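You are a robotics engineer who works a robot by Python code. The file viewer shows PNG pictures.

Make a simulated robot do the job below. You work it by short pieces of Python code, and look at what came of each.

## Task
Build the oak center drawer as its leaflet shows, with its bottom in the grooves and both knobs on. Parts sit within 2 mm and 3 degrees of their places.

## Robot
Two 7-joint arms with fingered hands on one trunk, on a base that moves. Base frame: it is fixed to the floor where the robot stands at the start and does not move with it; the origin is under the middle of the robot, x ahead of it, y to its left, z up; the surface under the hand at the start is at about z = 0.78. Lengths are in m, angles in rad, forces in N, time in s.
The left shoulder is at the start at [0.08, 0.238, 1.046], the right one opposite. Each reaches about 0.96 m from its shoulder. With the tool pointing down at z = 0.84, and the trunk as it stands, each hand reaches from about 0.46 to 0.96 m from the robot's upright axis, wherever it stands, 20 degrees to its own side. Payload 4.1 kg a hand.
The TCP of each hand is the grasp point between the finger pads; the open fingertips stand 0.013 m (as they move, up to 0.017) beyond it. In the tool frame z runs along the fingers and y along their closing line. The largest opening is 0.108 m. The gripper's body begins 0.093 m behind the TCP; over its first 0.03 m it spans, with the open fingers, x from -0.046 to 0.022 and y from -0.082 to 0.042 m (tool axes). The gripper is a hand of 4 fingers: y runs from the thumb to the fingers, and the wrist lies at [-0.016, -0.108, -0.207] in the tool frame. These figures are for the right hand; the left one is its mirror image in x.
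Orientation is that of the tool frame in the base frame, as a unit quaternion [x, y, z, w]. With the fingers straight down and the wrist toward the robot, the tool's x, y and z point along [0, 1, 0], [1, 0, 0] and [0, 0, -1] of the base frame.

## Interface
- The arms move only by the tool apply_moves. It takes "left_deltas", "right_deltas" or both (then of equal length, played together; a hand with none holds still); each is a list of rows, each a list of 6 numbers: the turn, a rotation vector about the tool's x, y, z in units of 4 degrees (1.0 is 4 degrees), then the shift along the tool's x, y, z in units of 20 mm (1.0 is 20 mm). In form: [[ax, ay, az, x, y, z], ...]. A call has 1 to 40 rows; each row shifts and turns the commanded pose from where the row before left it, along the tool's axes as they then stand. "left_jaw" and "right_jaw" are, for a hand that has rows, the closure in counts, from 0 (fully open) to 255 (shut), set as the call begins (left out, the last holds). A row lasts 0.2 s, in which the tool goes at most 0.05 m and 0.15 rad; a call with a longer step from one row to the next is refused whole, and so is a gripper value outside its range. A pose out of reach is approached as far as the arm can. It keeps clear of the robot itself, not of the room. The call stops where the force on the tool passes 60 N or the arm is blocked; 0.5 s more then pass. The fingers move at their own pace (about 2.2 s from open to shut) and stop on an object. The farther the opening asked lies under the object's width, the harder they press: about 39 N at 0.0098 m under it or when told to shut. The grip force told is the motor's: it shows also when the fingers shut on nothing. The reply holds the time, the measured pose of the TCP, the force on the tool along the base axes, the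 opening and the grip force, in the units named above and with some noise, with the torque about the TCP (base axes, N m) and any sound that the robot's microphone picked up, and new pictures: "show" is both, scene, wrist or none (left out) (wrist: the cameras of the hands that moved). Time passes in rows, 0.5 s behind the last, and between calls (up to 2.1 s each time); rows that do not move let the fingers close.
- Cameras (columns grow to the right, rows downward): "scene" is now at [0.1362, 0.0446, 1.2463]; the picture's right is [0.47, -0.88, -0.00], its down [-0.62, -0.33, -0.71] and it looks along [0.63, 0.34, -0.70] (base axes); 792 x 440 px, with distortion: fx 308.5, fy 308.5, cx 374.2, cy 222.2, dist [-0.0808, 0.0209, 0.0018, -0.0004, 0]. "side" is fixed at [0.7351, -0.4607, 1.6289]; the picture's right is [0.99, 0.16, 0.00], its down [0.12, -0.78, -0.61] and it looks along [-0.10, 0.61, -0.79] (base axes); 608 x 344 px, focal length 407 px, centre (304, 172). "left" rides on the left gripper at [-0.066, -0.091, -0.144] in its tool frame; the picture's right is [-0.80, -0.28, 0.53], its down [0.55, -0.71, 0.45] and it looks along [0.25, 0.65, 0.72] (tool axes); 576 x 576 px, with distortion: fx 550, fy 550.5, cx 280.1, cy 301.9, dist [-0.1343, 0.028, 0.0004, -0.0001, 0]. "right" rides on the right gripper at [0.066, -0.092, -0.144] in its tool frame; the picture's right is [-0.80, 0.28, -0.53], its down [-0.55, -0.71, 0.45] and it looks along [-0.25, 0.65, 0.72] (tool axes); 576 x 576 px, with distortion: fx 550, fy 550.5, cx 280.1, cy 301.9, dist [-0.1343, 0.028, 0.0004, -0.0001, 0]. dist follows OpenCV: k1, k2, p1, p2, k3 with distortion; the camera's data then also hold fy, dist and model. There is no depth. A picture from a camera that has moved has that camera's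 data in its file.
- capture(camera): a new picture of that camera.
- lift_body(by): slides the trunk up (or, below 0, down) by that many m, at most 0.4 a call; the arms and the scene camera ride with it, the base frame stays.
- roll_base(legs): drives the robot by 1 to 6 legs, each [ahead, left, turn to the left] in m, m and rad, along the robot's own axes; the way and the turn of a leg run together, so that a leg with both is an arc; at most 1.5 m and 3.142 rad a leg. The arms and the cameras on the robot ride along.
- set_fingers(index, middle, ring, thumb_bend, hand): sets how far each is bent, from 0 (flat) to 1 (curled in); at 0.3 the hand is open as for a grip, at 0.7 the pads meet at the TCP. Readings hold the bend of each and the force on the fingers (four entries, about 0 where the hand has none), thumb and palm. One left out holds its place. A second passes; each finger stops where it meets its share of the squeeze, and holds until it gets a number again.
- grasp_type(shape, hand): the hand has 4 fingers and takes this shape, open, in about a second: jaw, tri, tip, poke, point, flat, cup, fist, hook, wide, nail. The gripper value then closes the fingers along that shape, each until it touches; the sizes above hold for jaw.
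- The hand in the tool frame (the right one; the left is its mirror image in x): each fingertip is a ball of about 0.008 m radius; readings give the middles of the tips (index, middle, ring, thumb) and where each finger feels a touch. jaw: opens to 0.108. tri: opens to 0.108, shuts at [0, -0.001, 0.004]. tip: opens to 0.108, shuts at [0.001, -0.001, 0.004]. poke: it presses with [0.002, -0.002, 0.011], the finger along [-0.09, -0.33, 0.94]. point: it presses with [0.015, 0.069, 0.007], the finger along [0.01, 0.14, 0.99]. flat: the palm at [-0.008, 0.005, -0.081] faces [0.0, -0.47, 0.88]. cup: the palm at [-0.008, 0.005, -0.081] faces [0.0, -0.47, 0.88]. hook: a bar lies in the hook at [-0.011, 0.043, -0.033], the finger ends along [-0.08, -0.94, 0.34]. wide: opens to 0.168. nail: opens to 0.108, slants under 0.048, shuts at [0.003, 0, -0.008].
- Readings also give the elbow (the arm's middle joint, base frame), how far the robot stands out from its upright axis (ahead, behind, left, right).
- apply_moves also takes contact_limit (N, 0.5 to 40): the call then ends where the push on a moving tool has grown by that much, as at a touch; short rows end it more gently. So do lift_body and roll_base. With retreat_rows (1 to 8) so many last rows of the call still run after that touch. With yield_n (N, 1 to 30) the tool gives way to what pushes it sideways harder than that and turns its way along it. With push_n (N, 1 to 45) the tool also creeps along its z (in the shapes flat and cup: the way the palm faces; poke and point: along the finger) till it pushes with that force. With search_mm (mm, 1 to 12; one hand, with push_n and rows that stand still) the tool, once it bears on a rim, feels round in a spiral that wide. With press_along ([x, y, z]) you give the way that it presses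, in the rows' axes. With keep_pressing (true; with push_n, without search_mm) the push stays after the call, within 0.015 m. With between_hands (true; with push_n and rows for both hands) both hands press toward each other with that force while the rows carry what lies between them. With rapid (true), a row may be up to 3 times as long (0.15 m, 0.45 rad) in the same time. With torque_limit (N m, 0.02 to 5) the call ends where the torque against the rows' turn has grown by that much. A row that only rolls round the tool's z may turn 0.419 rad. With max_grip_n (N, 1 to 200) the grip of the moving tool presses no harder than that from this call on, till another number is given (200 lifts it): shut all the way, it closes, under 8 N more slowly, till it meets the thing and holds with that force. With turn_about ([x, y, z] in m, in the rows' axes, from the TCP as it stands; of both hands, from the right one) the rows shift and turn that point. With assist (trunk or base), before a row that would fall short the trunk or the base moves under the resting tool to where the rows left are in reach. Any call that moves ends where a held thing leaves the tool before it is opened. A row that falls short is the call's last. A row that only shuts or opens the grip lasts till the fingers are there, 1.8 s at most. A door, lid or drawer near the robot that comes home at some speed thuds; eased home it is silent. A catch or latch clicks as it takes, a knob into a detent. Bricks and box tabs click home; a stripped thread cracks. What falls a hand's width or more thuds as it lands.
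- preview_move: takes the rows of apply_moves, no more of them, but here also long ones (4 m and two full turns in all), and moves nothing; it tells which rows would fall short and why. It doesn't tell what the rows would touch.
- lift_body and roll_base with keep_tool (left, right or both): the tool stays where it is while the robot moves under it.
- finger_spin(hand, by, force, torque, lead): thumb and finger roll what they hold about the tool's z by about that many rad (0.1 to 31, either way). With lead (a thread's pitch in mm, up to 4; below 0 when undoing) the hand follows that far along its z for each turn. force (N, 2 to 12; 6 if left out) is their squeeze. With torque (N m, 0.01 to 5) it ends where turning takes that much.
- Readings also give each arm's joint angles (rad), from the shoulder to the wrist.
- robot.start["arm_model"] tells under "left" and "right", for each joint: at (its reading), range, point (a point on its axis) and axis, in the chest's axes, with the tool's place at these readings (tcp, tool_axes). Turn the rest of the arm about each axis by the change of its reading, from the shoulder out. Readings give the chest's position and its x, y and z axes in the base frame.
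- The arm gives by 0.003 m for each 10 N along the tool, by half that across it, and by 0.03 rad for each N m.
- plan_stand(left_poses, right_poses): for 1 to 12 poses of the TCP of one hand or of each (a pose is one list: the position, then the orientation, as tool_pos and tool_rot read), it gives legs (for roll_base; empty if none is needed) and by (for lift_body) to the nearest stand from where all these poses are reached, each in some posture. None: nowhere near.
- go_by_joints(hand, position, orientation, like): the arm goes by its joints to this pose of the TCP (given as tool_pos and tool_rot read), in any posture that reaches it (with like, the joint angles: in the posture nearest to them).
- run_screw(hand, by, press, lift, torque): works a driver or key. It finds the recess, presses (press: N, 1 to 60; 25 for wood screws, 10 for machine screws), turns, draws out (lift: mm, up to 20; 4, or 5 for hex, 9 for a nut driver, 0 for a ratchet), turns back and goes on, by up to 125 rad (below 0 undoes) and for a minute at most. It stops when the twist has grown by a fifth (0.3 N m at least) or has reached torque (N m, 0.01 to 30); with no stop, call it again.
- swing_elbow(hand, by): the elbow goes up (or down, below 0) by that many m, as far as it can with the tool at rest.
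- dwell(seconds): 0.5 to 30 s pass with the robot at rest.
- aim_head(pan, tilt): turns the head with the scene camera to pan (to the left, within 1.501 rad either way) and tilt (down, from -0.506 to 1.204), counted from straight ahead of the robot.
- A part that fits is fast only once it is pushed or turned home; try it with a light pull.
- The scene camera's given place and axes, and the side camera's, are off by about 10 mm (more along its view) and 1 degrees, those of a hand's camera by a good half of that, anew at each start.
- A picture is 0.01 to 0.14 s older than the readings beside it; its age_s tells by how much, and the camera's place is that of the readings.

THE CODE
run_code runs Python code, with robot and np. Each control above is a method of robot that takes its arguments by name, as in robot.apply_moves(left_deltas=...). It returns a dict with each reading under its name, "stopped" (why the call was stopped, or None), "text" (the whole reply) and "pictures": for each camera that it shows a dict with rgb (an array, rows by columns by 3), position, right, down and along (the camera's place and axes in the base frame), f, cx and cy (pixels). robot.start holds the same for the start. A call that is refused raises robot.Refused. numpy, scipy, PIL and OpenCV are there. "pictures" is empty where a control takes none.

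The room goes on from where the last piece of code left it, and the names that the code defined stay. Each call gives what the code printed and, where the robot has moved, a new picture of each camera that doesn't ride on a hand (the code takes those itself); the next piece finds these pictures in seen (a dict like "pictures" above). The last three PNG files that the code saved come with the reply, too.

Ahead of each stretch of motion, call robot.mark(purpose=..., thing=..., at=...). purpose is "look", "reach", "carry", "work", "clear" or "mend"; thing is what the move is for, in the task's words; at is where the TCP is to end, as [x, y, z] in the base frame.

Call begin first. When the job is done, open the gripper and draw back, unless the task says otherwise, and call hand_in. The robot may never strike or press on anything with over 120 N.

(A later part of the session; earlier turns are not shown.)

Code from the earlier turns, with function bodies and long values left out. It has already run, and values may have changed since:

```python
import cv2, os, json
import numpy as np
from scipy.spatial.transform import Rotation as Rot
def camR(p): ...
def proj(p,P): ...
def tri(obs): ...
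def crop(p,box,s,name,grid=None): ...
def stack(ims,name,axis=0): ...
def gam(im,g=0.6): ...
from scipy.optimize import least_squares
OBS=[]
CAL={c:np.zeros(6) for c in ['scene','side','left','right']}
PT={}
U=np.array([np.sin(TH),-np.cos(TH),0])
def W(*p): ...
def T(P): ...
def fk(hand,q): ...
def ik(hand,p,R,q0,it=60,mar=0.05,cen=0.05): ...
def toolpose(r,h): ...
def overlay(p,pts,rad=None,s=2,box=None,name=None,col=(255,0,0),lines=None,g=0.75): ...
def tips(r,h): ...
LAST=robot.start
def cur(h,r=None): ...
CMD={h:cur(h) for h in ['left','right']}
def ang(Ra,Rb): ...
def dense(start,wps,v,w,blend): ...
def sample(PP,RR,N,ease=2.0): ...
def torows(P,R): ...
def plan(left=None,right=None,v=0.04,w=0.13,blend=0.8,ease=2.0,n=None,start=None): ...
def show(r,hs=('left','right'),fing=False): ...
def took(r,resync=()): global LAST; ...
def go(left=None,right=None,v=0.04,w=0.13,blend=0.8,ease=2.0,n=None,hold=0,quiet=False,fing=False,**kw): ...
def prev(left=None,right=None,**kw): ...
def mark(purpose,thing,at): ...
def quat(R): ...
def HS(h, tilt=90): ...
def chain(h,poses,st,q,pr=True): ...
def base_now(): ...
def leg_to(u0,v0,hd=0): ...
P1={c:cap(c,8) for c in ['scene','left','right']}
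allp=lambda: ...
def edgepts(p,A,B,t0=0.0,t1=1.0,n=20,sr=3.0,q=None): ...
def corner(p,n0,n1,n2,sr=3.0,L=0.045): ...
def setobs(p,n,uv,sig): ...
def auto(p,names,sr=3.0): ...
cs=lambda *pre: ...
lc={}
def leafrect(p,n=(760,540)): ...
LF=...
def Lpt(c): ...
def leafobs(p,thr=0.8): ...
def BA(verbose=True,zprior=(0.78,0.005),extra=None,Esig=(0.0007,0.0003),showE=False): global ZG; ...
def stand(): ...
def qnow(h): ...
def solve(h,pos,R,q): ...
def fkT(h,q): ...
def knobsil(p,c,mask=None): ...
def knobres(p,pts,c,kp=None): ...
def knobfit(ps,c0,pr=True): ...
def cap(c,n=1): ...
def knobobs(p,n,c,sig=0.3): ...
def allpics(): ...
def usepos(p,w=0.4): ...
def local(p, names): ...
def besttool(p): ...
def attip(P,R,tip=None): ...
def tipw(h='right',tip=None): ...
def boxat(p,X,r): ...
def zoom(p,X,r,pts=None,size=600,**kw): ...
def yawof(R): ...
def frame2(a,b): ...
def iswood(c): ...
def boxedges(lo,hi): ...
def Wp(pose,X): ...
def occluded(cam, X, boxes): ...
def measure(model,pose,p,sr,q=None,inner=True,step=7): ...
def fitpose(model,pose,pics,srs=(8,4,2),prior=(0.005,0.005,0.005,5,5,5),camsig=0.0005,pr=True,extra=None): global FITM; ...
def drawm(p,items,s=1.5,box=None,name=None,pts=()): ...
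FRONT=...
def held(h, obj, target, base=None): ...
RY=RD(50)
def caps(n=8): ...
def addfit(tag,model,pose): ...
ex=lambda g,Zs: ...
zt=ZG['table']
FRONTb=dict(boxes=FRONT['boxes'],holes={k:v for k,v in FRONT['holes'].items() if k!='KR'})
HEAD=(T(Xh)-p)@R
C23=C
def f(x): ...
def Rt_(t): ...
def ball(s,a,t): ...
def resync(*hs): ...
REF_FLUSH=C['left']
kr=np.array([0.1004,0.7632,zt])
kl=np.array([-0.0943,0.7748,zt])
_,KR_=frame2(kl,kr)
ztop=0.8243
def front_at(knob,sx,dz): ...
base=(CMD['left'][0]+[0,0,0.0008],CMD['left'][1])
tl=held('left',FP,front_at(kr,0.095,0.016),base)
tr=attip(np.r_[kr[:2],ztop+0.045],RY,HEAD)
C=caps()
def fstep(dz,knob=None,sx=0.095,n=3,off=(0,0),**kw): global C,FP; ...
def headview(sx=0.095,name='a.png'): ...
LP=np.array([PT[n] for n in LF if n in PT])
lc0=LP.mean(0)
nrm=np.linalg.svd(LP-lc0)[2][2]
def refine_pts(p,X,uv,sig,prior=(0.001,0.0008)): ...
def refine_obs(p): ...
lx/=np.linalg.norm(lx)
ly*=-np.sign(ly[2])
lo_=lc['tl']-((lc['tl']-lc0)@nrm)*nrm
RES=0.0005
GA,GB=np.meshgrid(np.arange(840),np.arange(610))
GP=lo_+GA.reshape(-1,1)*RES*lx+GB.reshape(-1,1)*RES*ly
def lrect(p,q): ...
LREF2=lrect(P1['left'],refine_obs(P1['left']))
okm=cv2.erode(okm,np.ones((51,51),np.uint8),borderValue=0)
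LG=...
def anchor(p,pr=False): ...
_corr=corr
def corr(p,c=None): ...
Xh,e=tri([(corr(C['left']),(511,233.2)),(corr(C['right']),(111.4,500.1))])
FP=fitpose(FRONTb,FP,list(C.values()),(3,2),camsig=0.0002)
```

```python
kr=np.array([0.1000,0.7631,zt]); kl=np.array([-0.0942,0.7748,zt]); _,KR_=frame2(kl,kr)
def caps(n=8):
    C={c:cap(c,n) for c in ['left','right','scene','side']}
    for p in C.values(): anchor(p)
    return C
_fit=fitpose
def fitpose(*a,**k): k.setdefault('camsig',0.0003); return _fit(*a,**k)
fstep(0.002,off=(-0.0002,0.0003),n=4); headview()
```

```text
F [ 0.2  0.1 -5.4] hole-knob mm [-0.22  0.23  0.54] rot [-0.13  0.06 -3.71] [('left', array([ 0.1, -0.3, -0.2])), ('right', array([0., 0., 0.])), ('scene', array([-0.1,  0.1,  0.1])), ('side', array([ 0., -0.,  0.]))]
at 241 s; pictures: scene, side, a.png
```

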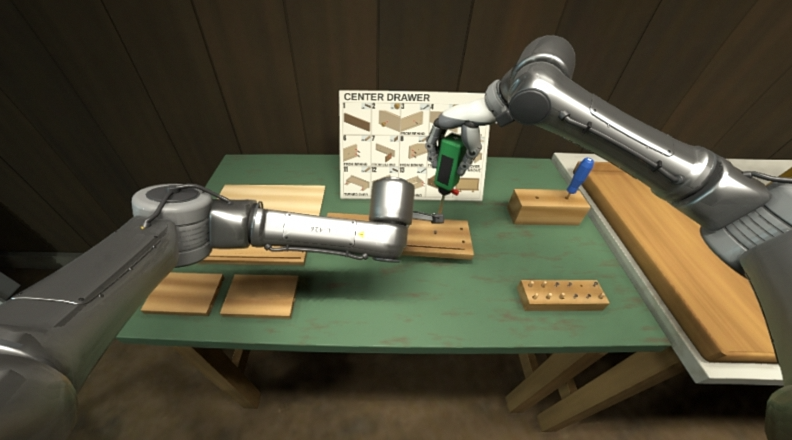

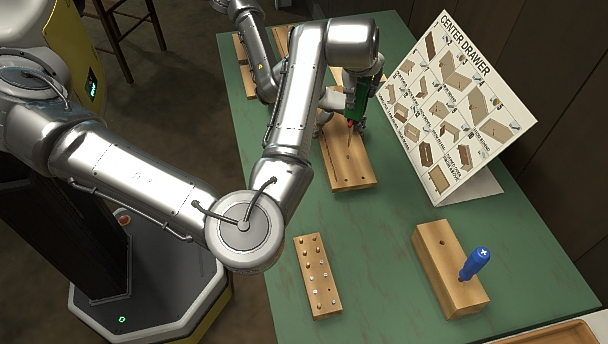

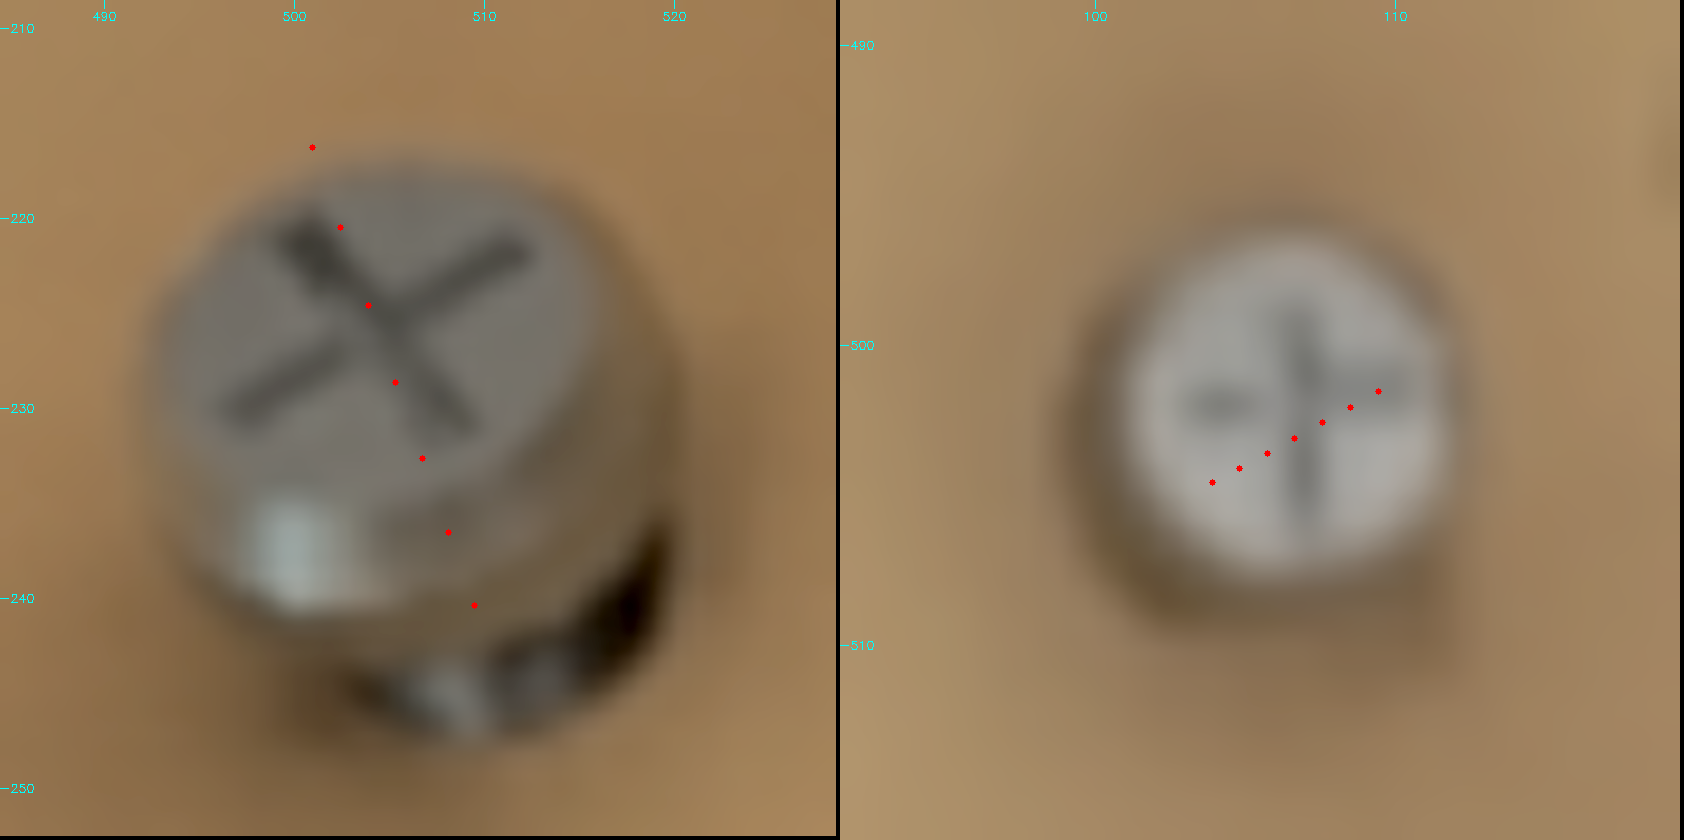

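```python
Xh,e=tri([(corr(C['left']),(504.6,225.8)),(corr(C['right']),(106.7,501.8))]); print('head',T(Xh),e,(T(Xh)-FP[0])@FP[1])
stack([zoom(C['left'],W(tipw(tip=HEAD)),35,size=840),zoom(C['right'],W(tipw(tip=HEAD)),20,size=840)],'a.png',1); print(boxat(C['left'],W(tipw(tip=HEAD)),35),boxat(C['right'],W(tipw(tip=HEAD)),20))
mark('carry','front board',CMD['left'][0]-[0,0,0.003])
go(left=[CMD['left'][0]-[0,0,0.0032]],n=3,ease=0,hold=2)
C=caps(); FP=fitpose(FRONTb,FP,list(C.values()),(4,2)); print(T(Wp(FP,(0.095,0,-0.018)))); headview(name='b.png')
stack([zoom(C['left'],W(tipw(tip=HEAD)),35,size=840),zoom(C['right'],W(tipw(tip=HEAD)),20,size=840)],'a.png',1); print(boxat(C['left'],W(tipw(tip=HEAD)),35),boxat(C['right'],W(tipw(tip=HEAD)),20))
```

```text
head [0.0993 0.7626 0.8339] [array([-0.2, -0. ]), array([-0. ,  0.1])] [ 0.0946 -0.0009  0.0091]
(443, 112, 513, 182) (101, 473, 141, 513)
left p [0.0114 0.7625 0.8186] d(mm) [-0.5 -0.4  0.8] dR [ 0.1  0.2 -0.3] F [0.6 0.5 1.1] M [ 0.03 -0.01  0.01] w 0.1055 g 39.1
  | left_mean force: [-0.22, -0.05, -0.3] | left_touch: [[-0.0099, 0.0575, -0.0012], [0.0082, 0.0573, 0.0042], [0.027, 0.057, 0.0003], [0.007, -0.0552, -0.0044]] | right_mean force: [0.23, -0.41, -3.56] | right_touch: [[0.0094, 0.0204, 0.0038], [-0.01, 0.0208, 0.0039], [-0.0234, 0.0199, 0.0002], [-0.002, -0.0214, 0.0034]] | left joints allow a turn about the tool's z of: [1.047, -1.047]
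fit [0.0056 0.7689 0.8239] rot [ 0.04 -0.03 -3.76] sd [0.3  0.26 0.32] [0.18 0.1  0.08]
    left 39 edge mad 0.05 holes [[-0.1, -1.5]] cam [-0.  -0.3 -0.1]
    right 28 edge mad 0.12 holes [[-0.3, 0.0]] cam [ 0.1  0.1 -0.1]
    scene 41 edge mad 0.16 holes [[-0.1, -0.1], [-0.0, -0.1]] cam [-0.   0.1  0. ]
    side 23 edge mad 0.20 holes [[-0.1, -0.1], [0.1, -0.1]] cam [-0.  0.  0.]
[0.1004 0.7627 0.806 ]
(438, 110, 508, 180) (101, 473, 141, 513)
at 243 s; pictures: scene, side, b.png, a.png
```

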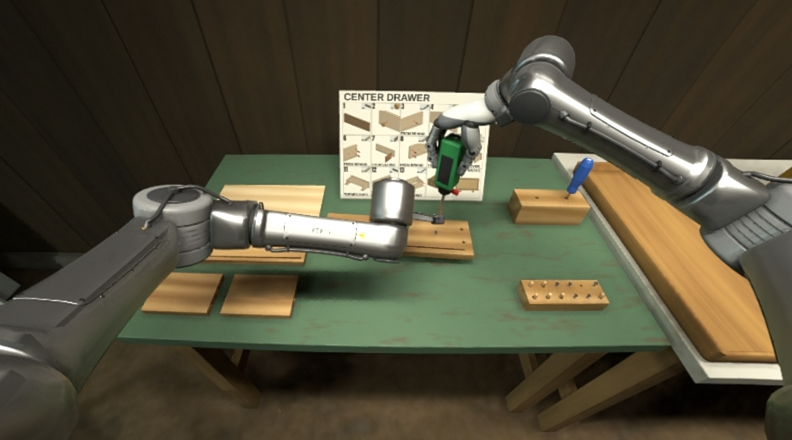

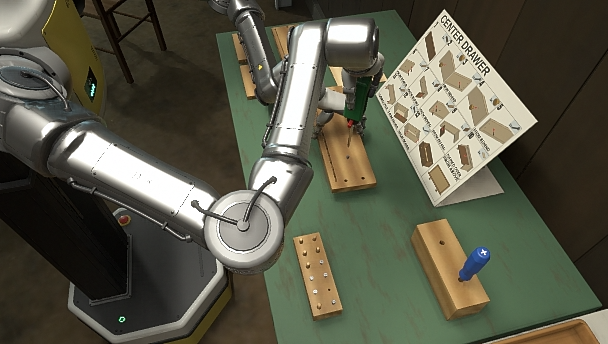

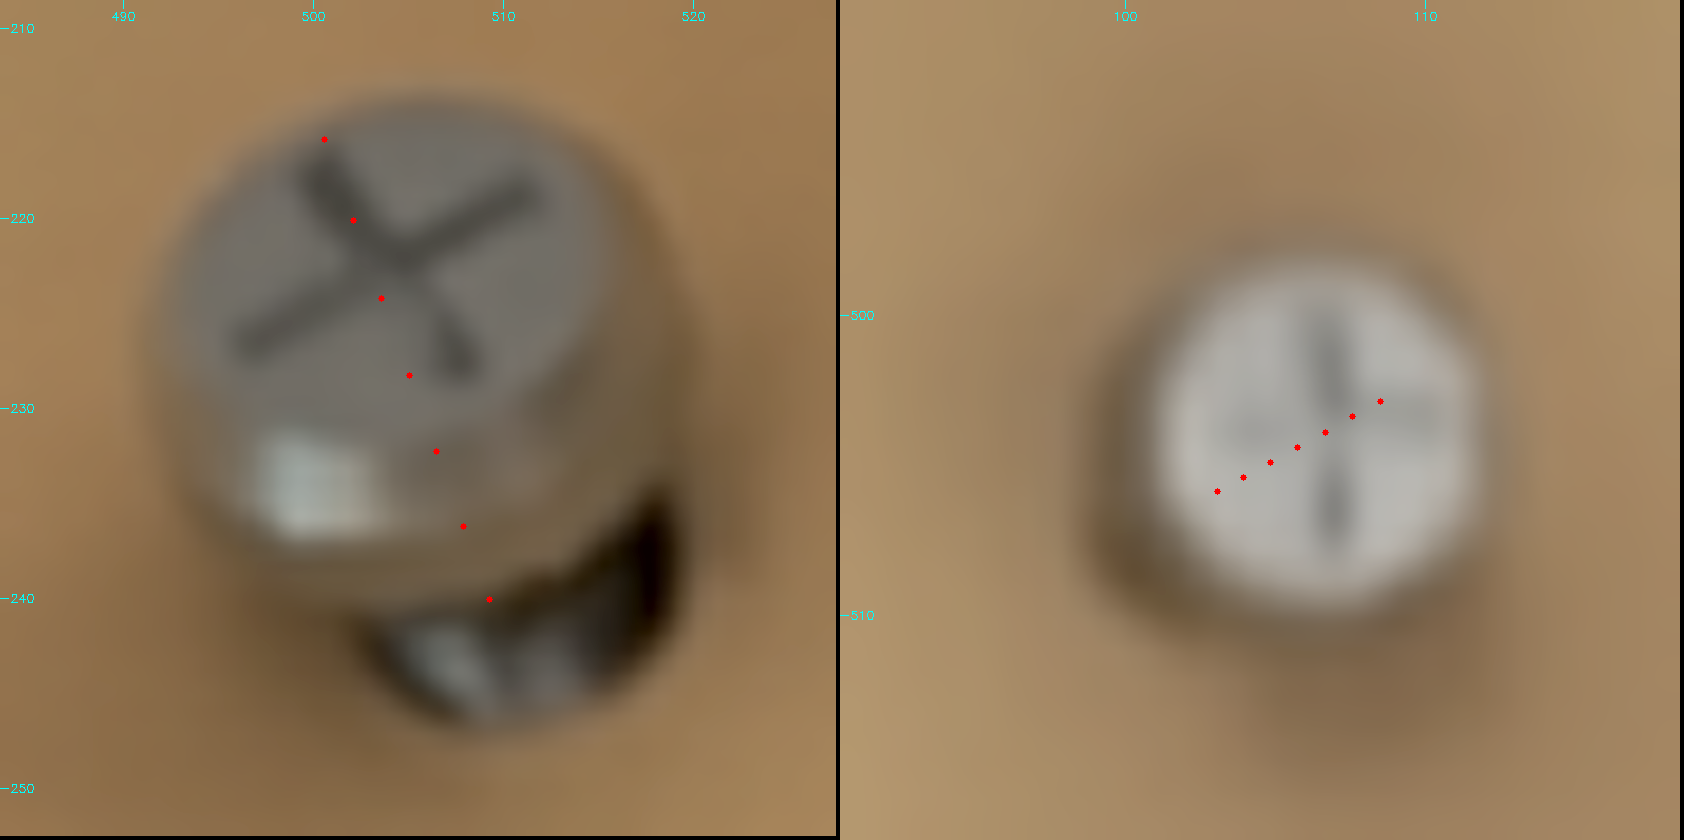

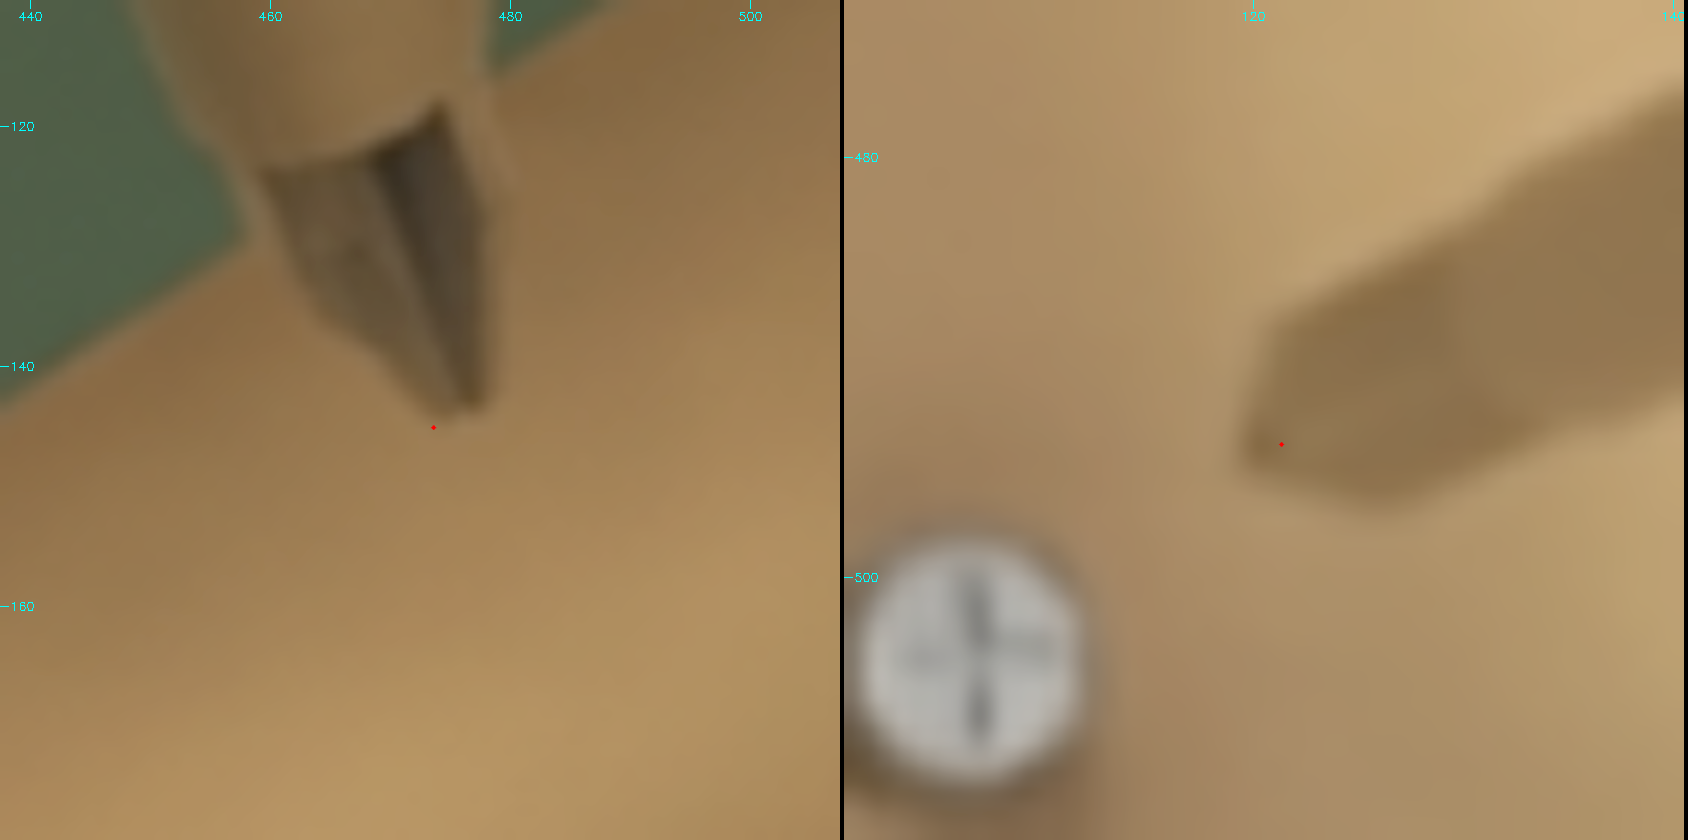

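```python
Xb,e=tri([(corr(C['left']),(475.3,143.5)),(corr(C['right']),(120.3,494.2))]); print('bit',T(Xb),e)
Xh,e=tri([(corr(C['left']),(504.5,222.3)),(corr(C['right']),(106.8,503.7))]); print('head',T(Xh),e)
p,R=CMD['right']; APEX=(T(Xb)-p)@R; print(APEX)
tg=p+T(Xh-Xb)
mark('work','knob screw',tg-[0,0,0.008])
go(right=[tg+[0,0,0.012],tg+[0,0,0.002]],v=0.006,ease=1,hold=1,quiet=True)
C=caps()
stack([zoom(C['left'],Xh,25,size=800),zoom(C['right'],Xh,16,size=800)],'a.png',1); print(boxat(C['left'],Xh,25),boxat(C['right'],Xh,16))
```

```text
bit [0.0998 0.7602 0.8679] [array([ 0.2, -0. ]), array([ 0. , -0.1])]
head [0.1004 0.7621 0.834 ] [array([-0.4, -0. ]), array([-0.1,  0.2])]
[ 0.0002 -0.0019  0.1631]
(479, 197, 529, 247) (101, 477, 133, 509)
at 245 s; pictures: scene, side, a.png
```

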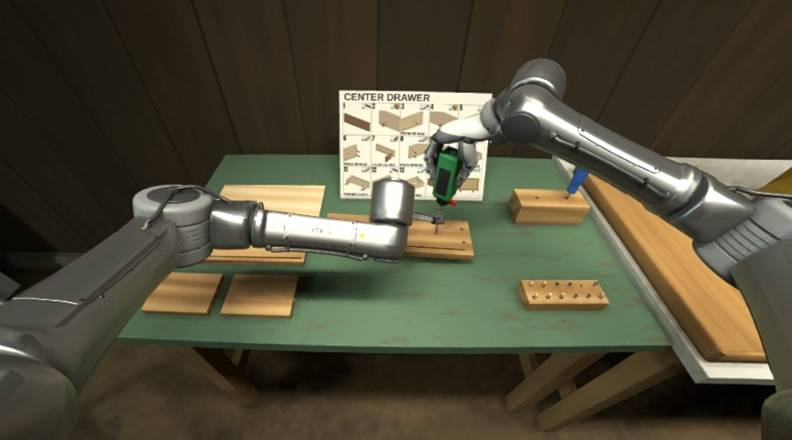

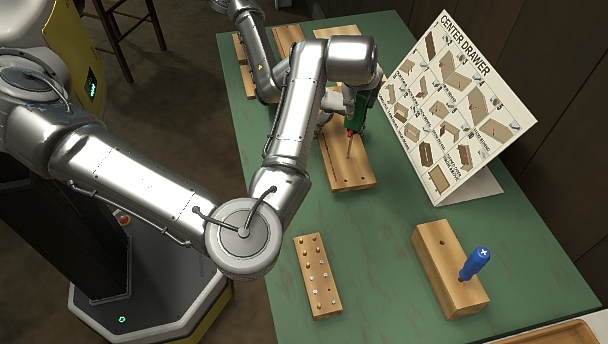

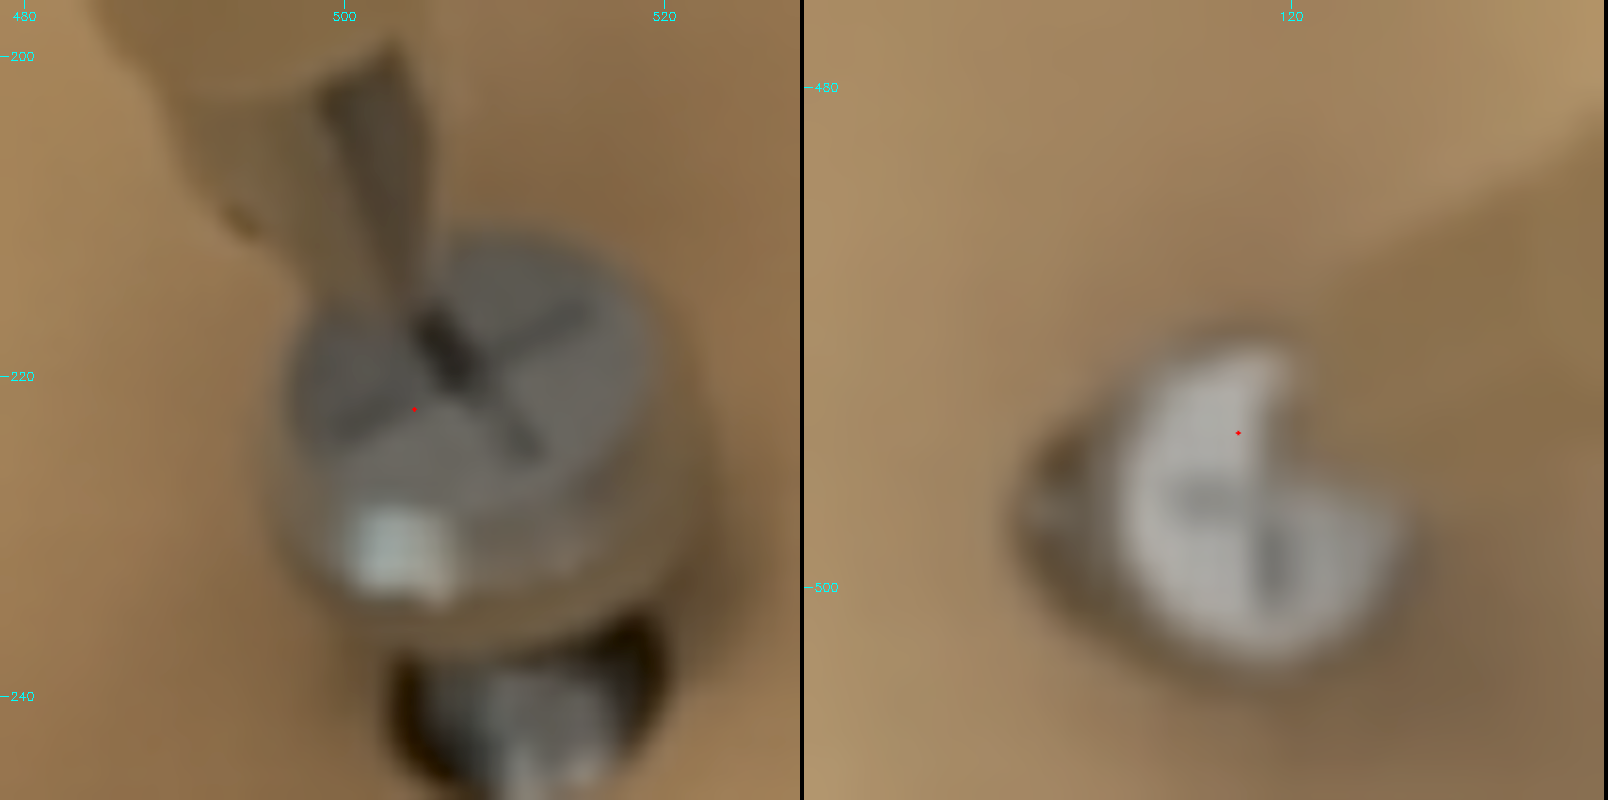

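```python
Xb,e=tri([(corr(C['left']),(503.8,217.3)),(corr(C['right']),(120.0,494.4))]); print('bit',T(Xb),e)
Xh2,e=tri([(corr(C['left']),(507.5,220.0)),(corr(C['right']),(118.7,496.6))]); print('head',T(Xh2),e)
hole=T(Wp(FP,(0.095,0,0))); print(hole)
dv=np.r_[(hole[:2]+kr[:2])/2-T(Xb)[:2],0]; print(dv)
go(right=[CMD['right'][0]+dv-[0,0,0.002]],n=1,ease=0,quiet=True)
for i in range(5):
    r=go(right=[CMD['right'][0]-[0,0,0.0015]],n=1,ease=0,hold=2,quiet=True); print(cur('right')[0],T(r['right_mean force']).round(1),T(r['left_mean force']).round(1),r['stopped'])
    if r['right_mean force'][2]>0.0: break
C=caps()
stack([zoom(C['left'],Xh,25,size=800),zoom(C['right'],Xh,16,size=800)],'a.png',1); print(boxat(C['left'],Xh,25),boxat(C['right'],Xh,16))
```

```text
bit [0.1011 0.7629 0.8348] [array([0.1, 0. ]), array([ 0., -0.])]
head [0.1018 0.7626 0.833 ] [array([0.5, 0.1]), array([ 0.1, -0.2])]
[0.1004 0.7627 0.824 ]
[-0.0009 -0.      0.    ]
[0.097  0.7623 0.9941] [-0.2 -0.2 -2.5] [-0.2  0.2  0.2] None
[0.0969 0.7626 0.9939] [-0.3  0.  -0.6] [-0.3  0.3  0. ] None
[0.0985 0.7619 0.9936] [-0.3 -0.1  2.2] [ 0.1  0.6 -0. ] None
(479, 196, 529, 246) (103, 478, 135, 510)
at 249 s; pictures: scene, side, a.png
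```

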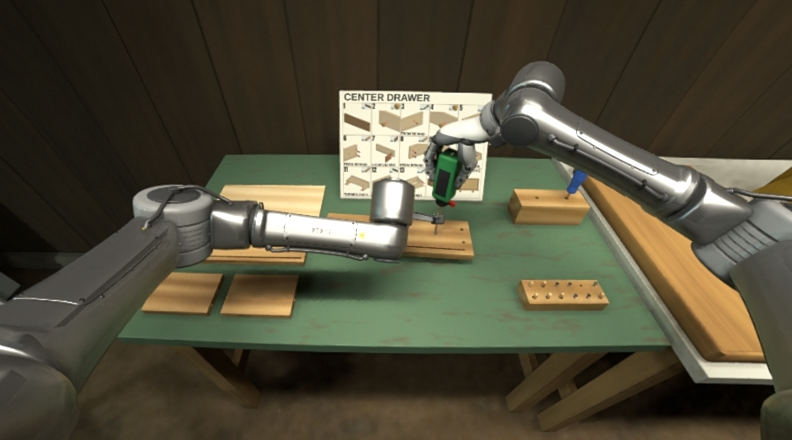

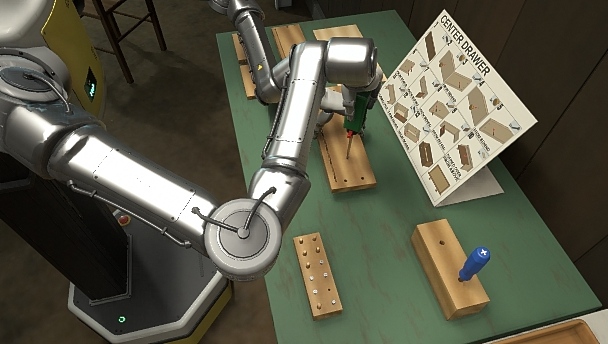

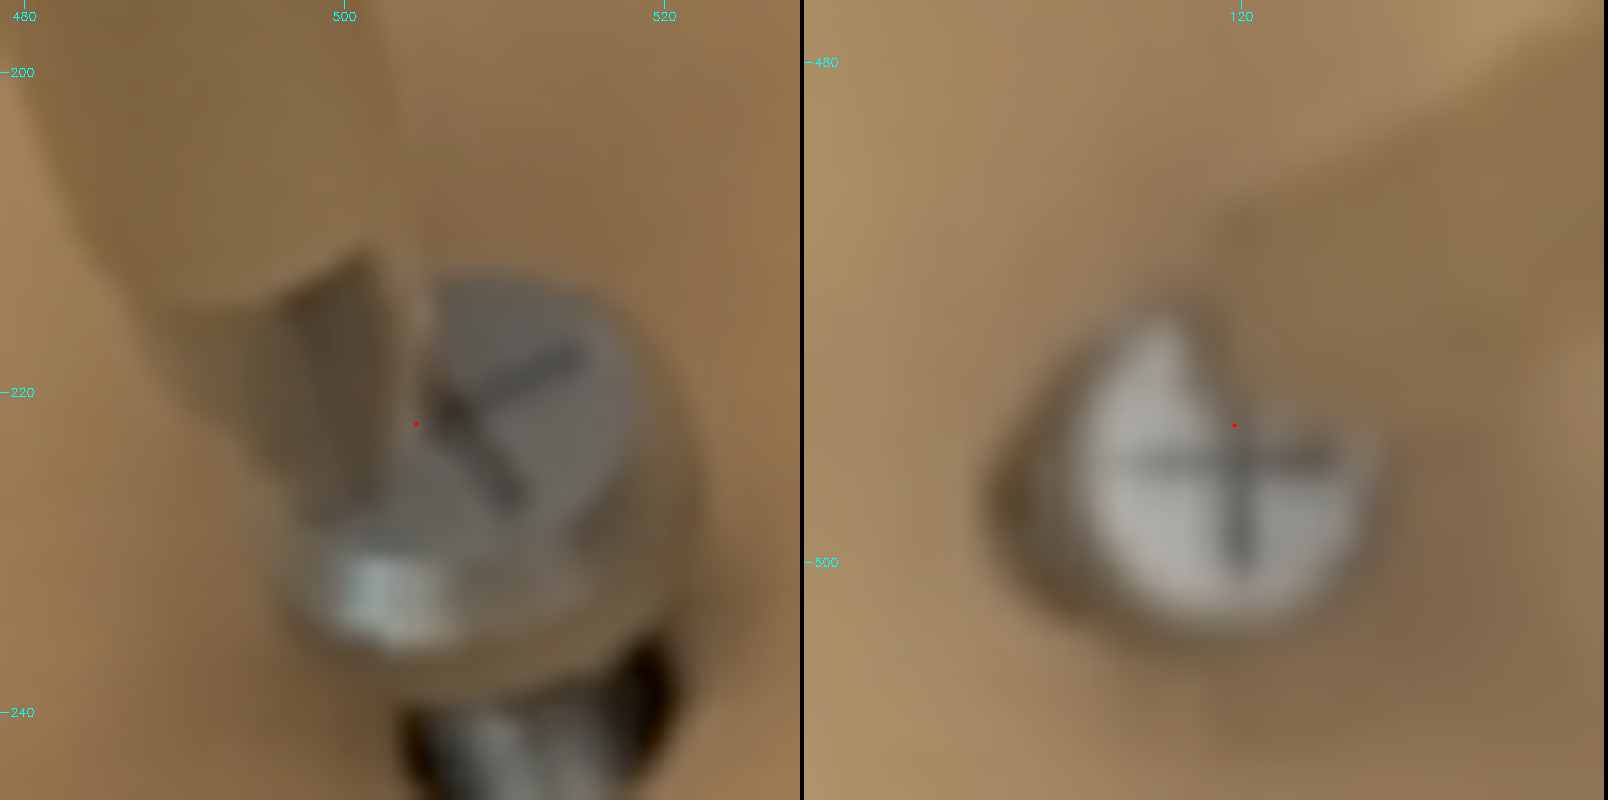

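```python
c0=CMD['right'][0].copy(); dv=np.array([0.0021,0.0002,0])
go(right=[c0+[0,0,0.0045],c0+dv+[0,0,0.0045],c0+dv],n=6,ease=0,blend=0,hold=2)
C=caps()
stack([zoom(C['left'],Xh,25,size=800),zoom(C['right'],Xh,16,size=800)],'a.png',1); print(boxat(C['left'],Xh,25),boxat(C['right'],Xh,16))
```

```text
right p [0.0993 0.7635 0.9926] d(mm) [-1.1 -0.1  0. ] dR [-0.2 -0.1 -0.3] F [ 0.3 -1.6  3.2] M [-0.03  0.    0.01] w 0.0291 g 38.9
  | left_mean force: [0.72, 0.08, 0.1] | left_touch: [[-0.009, 0.0573, -0.0014], [0.0102, 0.0571, 0.0045], [0.0276, 0.057, 0.0009], [0.007, -0.055, -0.0042]] | right_mean force: [-0.13, -0.24, 1.59] | right_touch: [[0.01, 0.0201, 0.0043], [-0.0102, 0.021, 0.0034], [-0.0242, 0.0192, 0.0001], [-0.0016, -0.0218, 0.0037]] | right joints allow a turn about the tool's z of: [2.618, -3.142]
(478, 197, 528, 247) (102, 474, 134, 506)
at 251 s; pictures: scene, side, a.png
```

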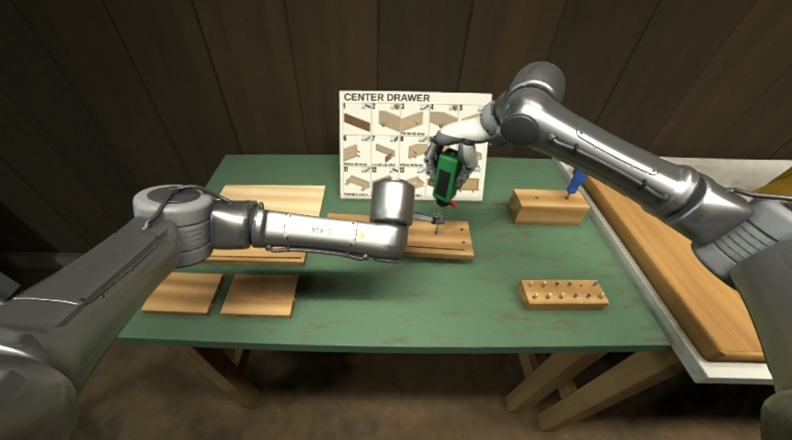

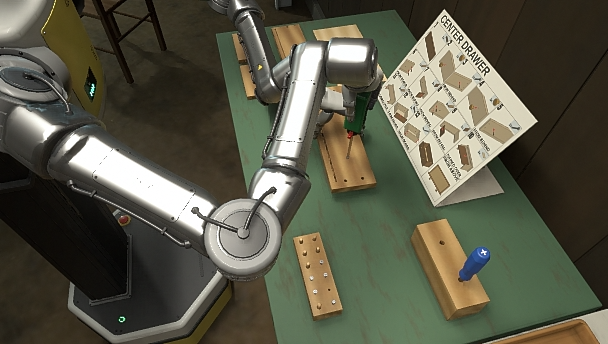

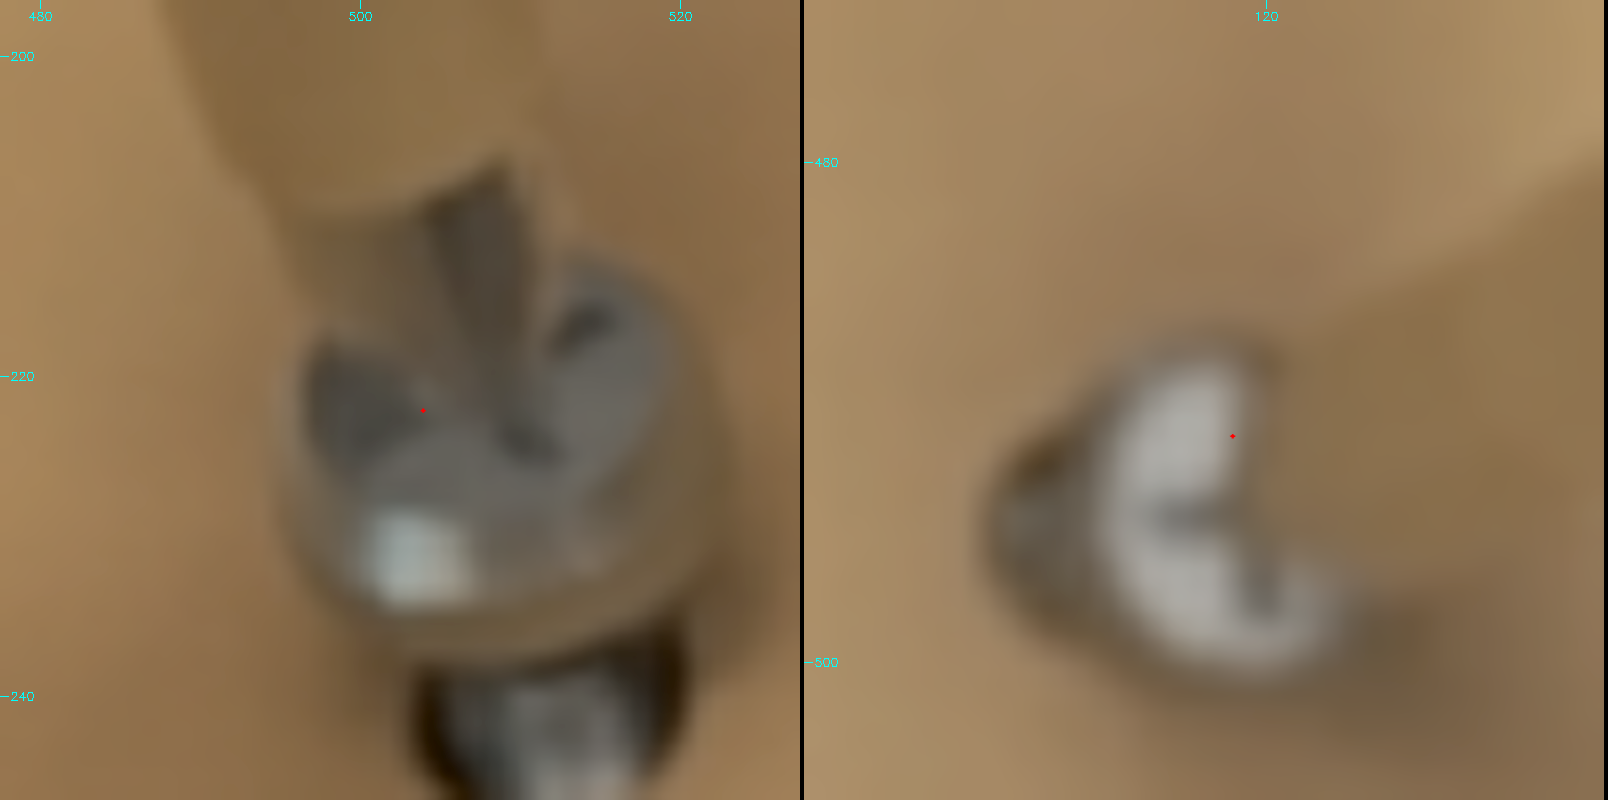

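```python
c0=CMD['right'][0].copy()
r=go(right=[c0-[0,0,0.006]],n=2,ease=0); print(r['t'])
FR=[]
for i in range(8):
    x=robot.capture(camera='left'); FR.append((x['taken'],x['pictures']['left']['age_s'],x['pictures']['left']['rgb']))
r=go(right=[c0],n=1,ease=0,hold=2); print(r['t'],[f[:2] for f in FR])
ims=[gam(crop(f[2],(485,195,535,255),8,None)) for f in FR]
stack([stack(ims[:4],None,1),stack(ims[4:],None,1)],'a.png');
```

```text
right p [0.0984 0.7645 0.9909] d(mm) [-2.   0.9  4.3] dR [ 0.1  0.2 -0.2] F [-0.3  0.8 10.4] M [-0.01  0.01 -0.01] w 0.0291 g 38.5
  | left_touch: [[-0.0087, 0.0568, -0.0024], [0.01, 0.0566, 0.0054], [0.0269, 0.0552, 0.0014], [0.0069, -0.0551, -0.0038]] | right_touch: [[0.0099, 0.0197, 0.004], [-0.0102, 0.0207, 0.0038], [-0.0237, 0.0201, 0.0003], [-0.0024, -0.0216, 0.0032]] | right joints allow a turn about the tool's z of: [2.618, -3.142]
251.8
right p [0.1005 0.7634 0.9901] d(mm) [ 0.2 -0.2 -2.5] dR [-0.1  0.2 -0.2] F [-0.1  0.4 -4.2] M [-0.01  0.06  0.  ] w 0.0291 g 38.8
  | left_mean force: [-0.8, -0.24, 0.77] | left_touch: [[-0.0084, 0.0565, -0.002], [0.0087, 0.0583, 0.0042], [0.027, 0.0567, 0.001], [0.0068, -0.0555, -0.0038]] | right_mean force: [0.18, 0.72, -3.83] | right_touch: [[0.0098, 0.0197, 0.004], [-0.0103, 0.021, 0.0041], [-0.0237, 0.0198, -0.0001], [-0.0023, -0.0202, 0.003]] | right joints allow a turn about the tool's z of: [2.618, -3.142]
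254.7 [('', 0.028), ('', 0.035), ('', 0.026), ('', 0.036), ('', 0.037), ('', 0.027), ('', 0.028), ('', 0.038)]
at 255 s; pictures: scene, side, a.png
```

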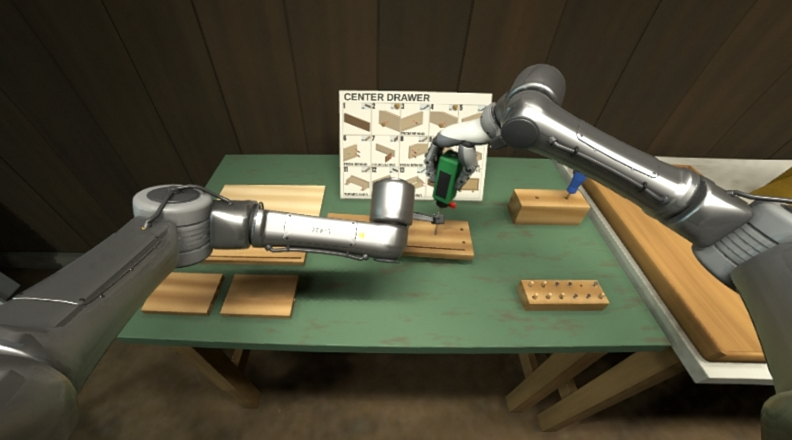

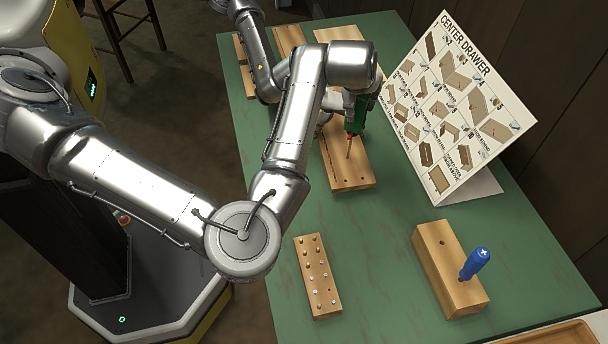

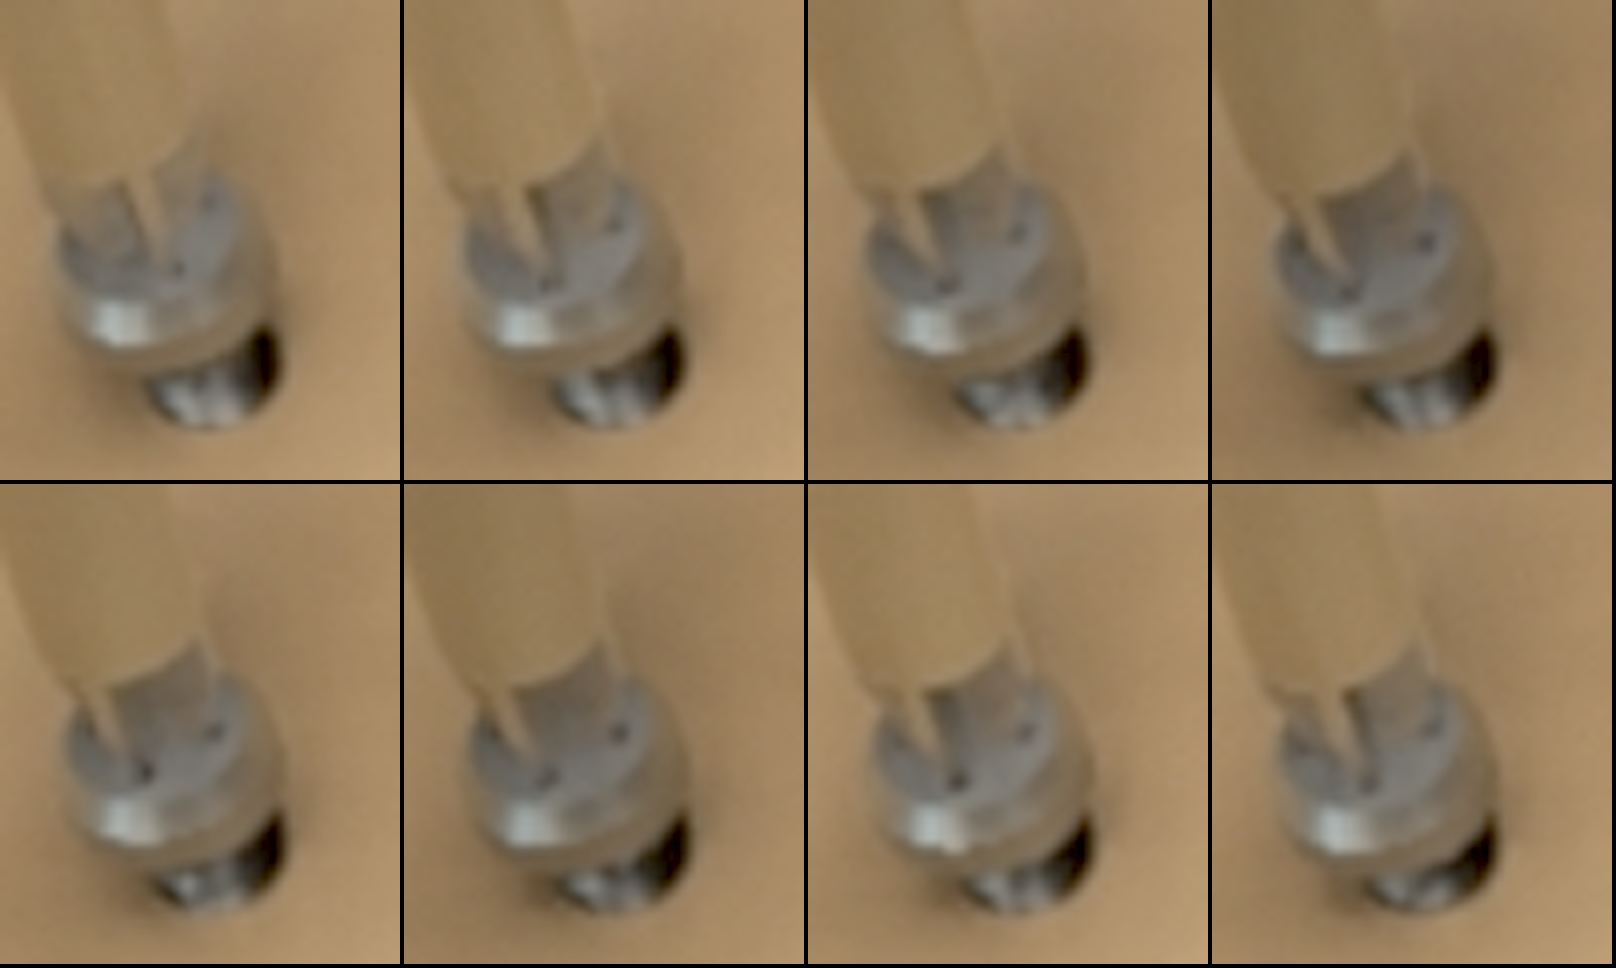

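```python
C=caps(); FP=fitpose(FRONTb,FP,list(C.values()),(4,2)); print(T(Wp(FP,(0.095,0,-0.018)))); headview()
```

```text
fit [0.0057 0.7683 0.824 ] rot [-0.01 -0.07 -3.84] sd [0.31 0.27 0.36] [0.2  0.1  0.07]
    left 37 edge mad 0.08 holes [[-0.0, -1.4]] cam [ 0.1 -0.5 -0.3]
    right 22 edge mad 0.08 holes [[-0.2, 0.0]] cam [-0.   0.   0.1]
    scene 41 edge mad 0.17 holes [[-0.0, -0.0], [-0.1, -0.3]] cam [-0.   0.1  0. ]
    side 17 edge mad 0.09 holes [[-0.0, -0.0], [0.0, -0.2]] cam [-0.  0.  0.]
[0.1006 0.7619 0.8061]
at 255 s; pictures: a.png
```

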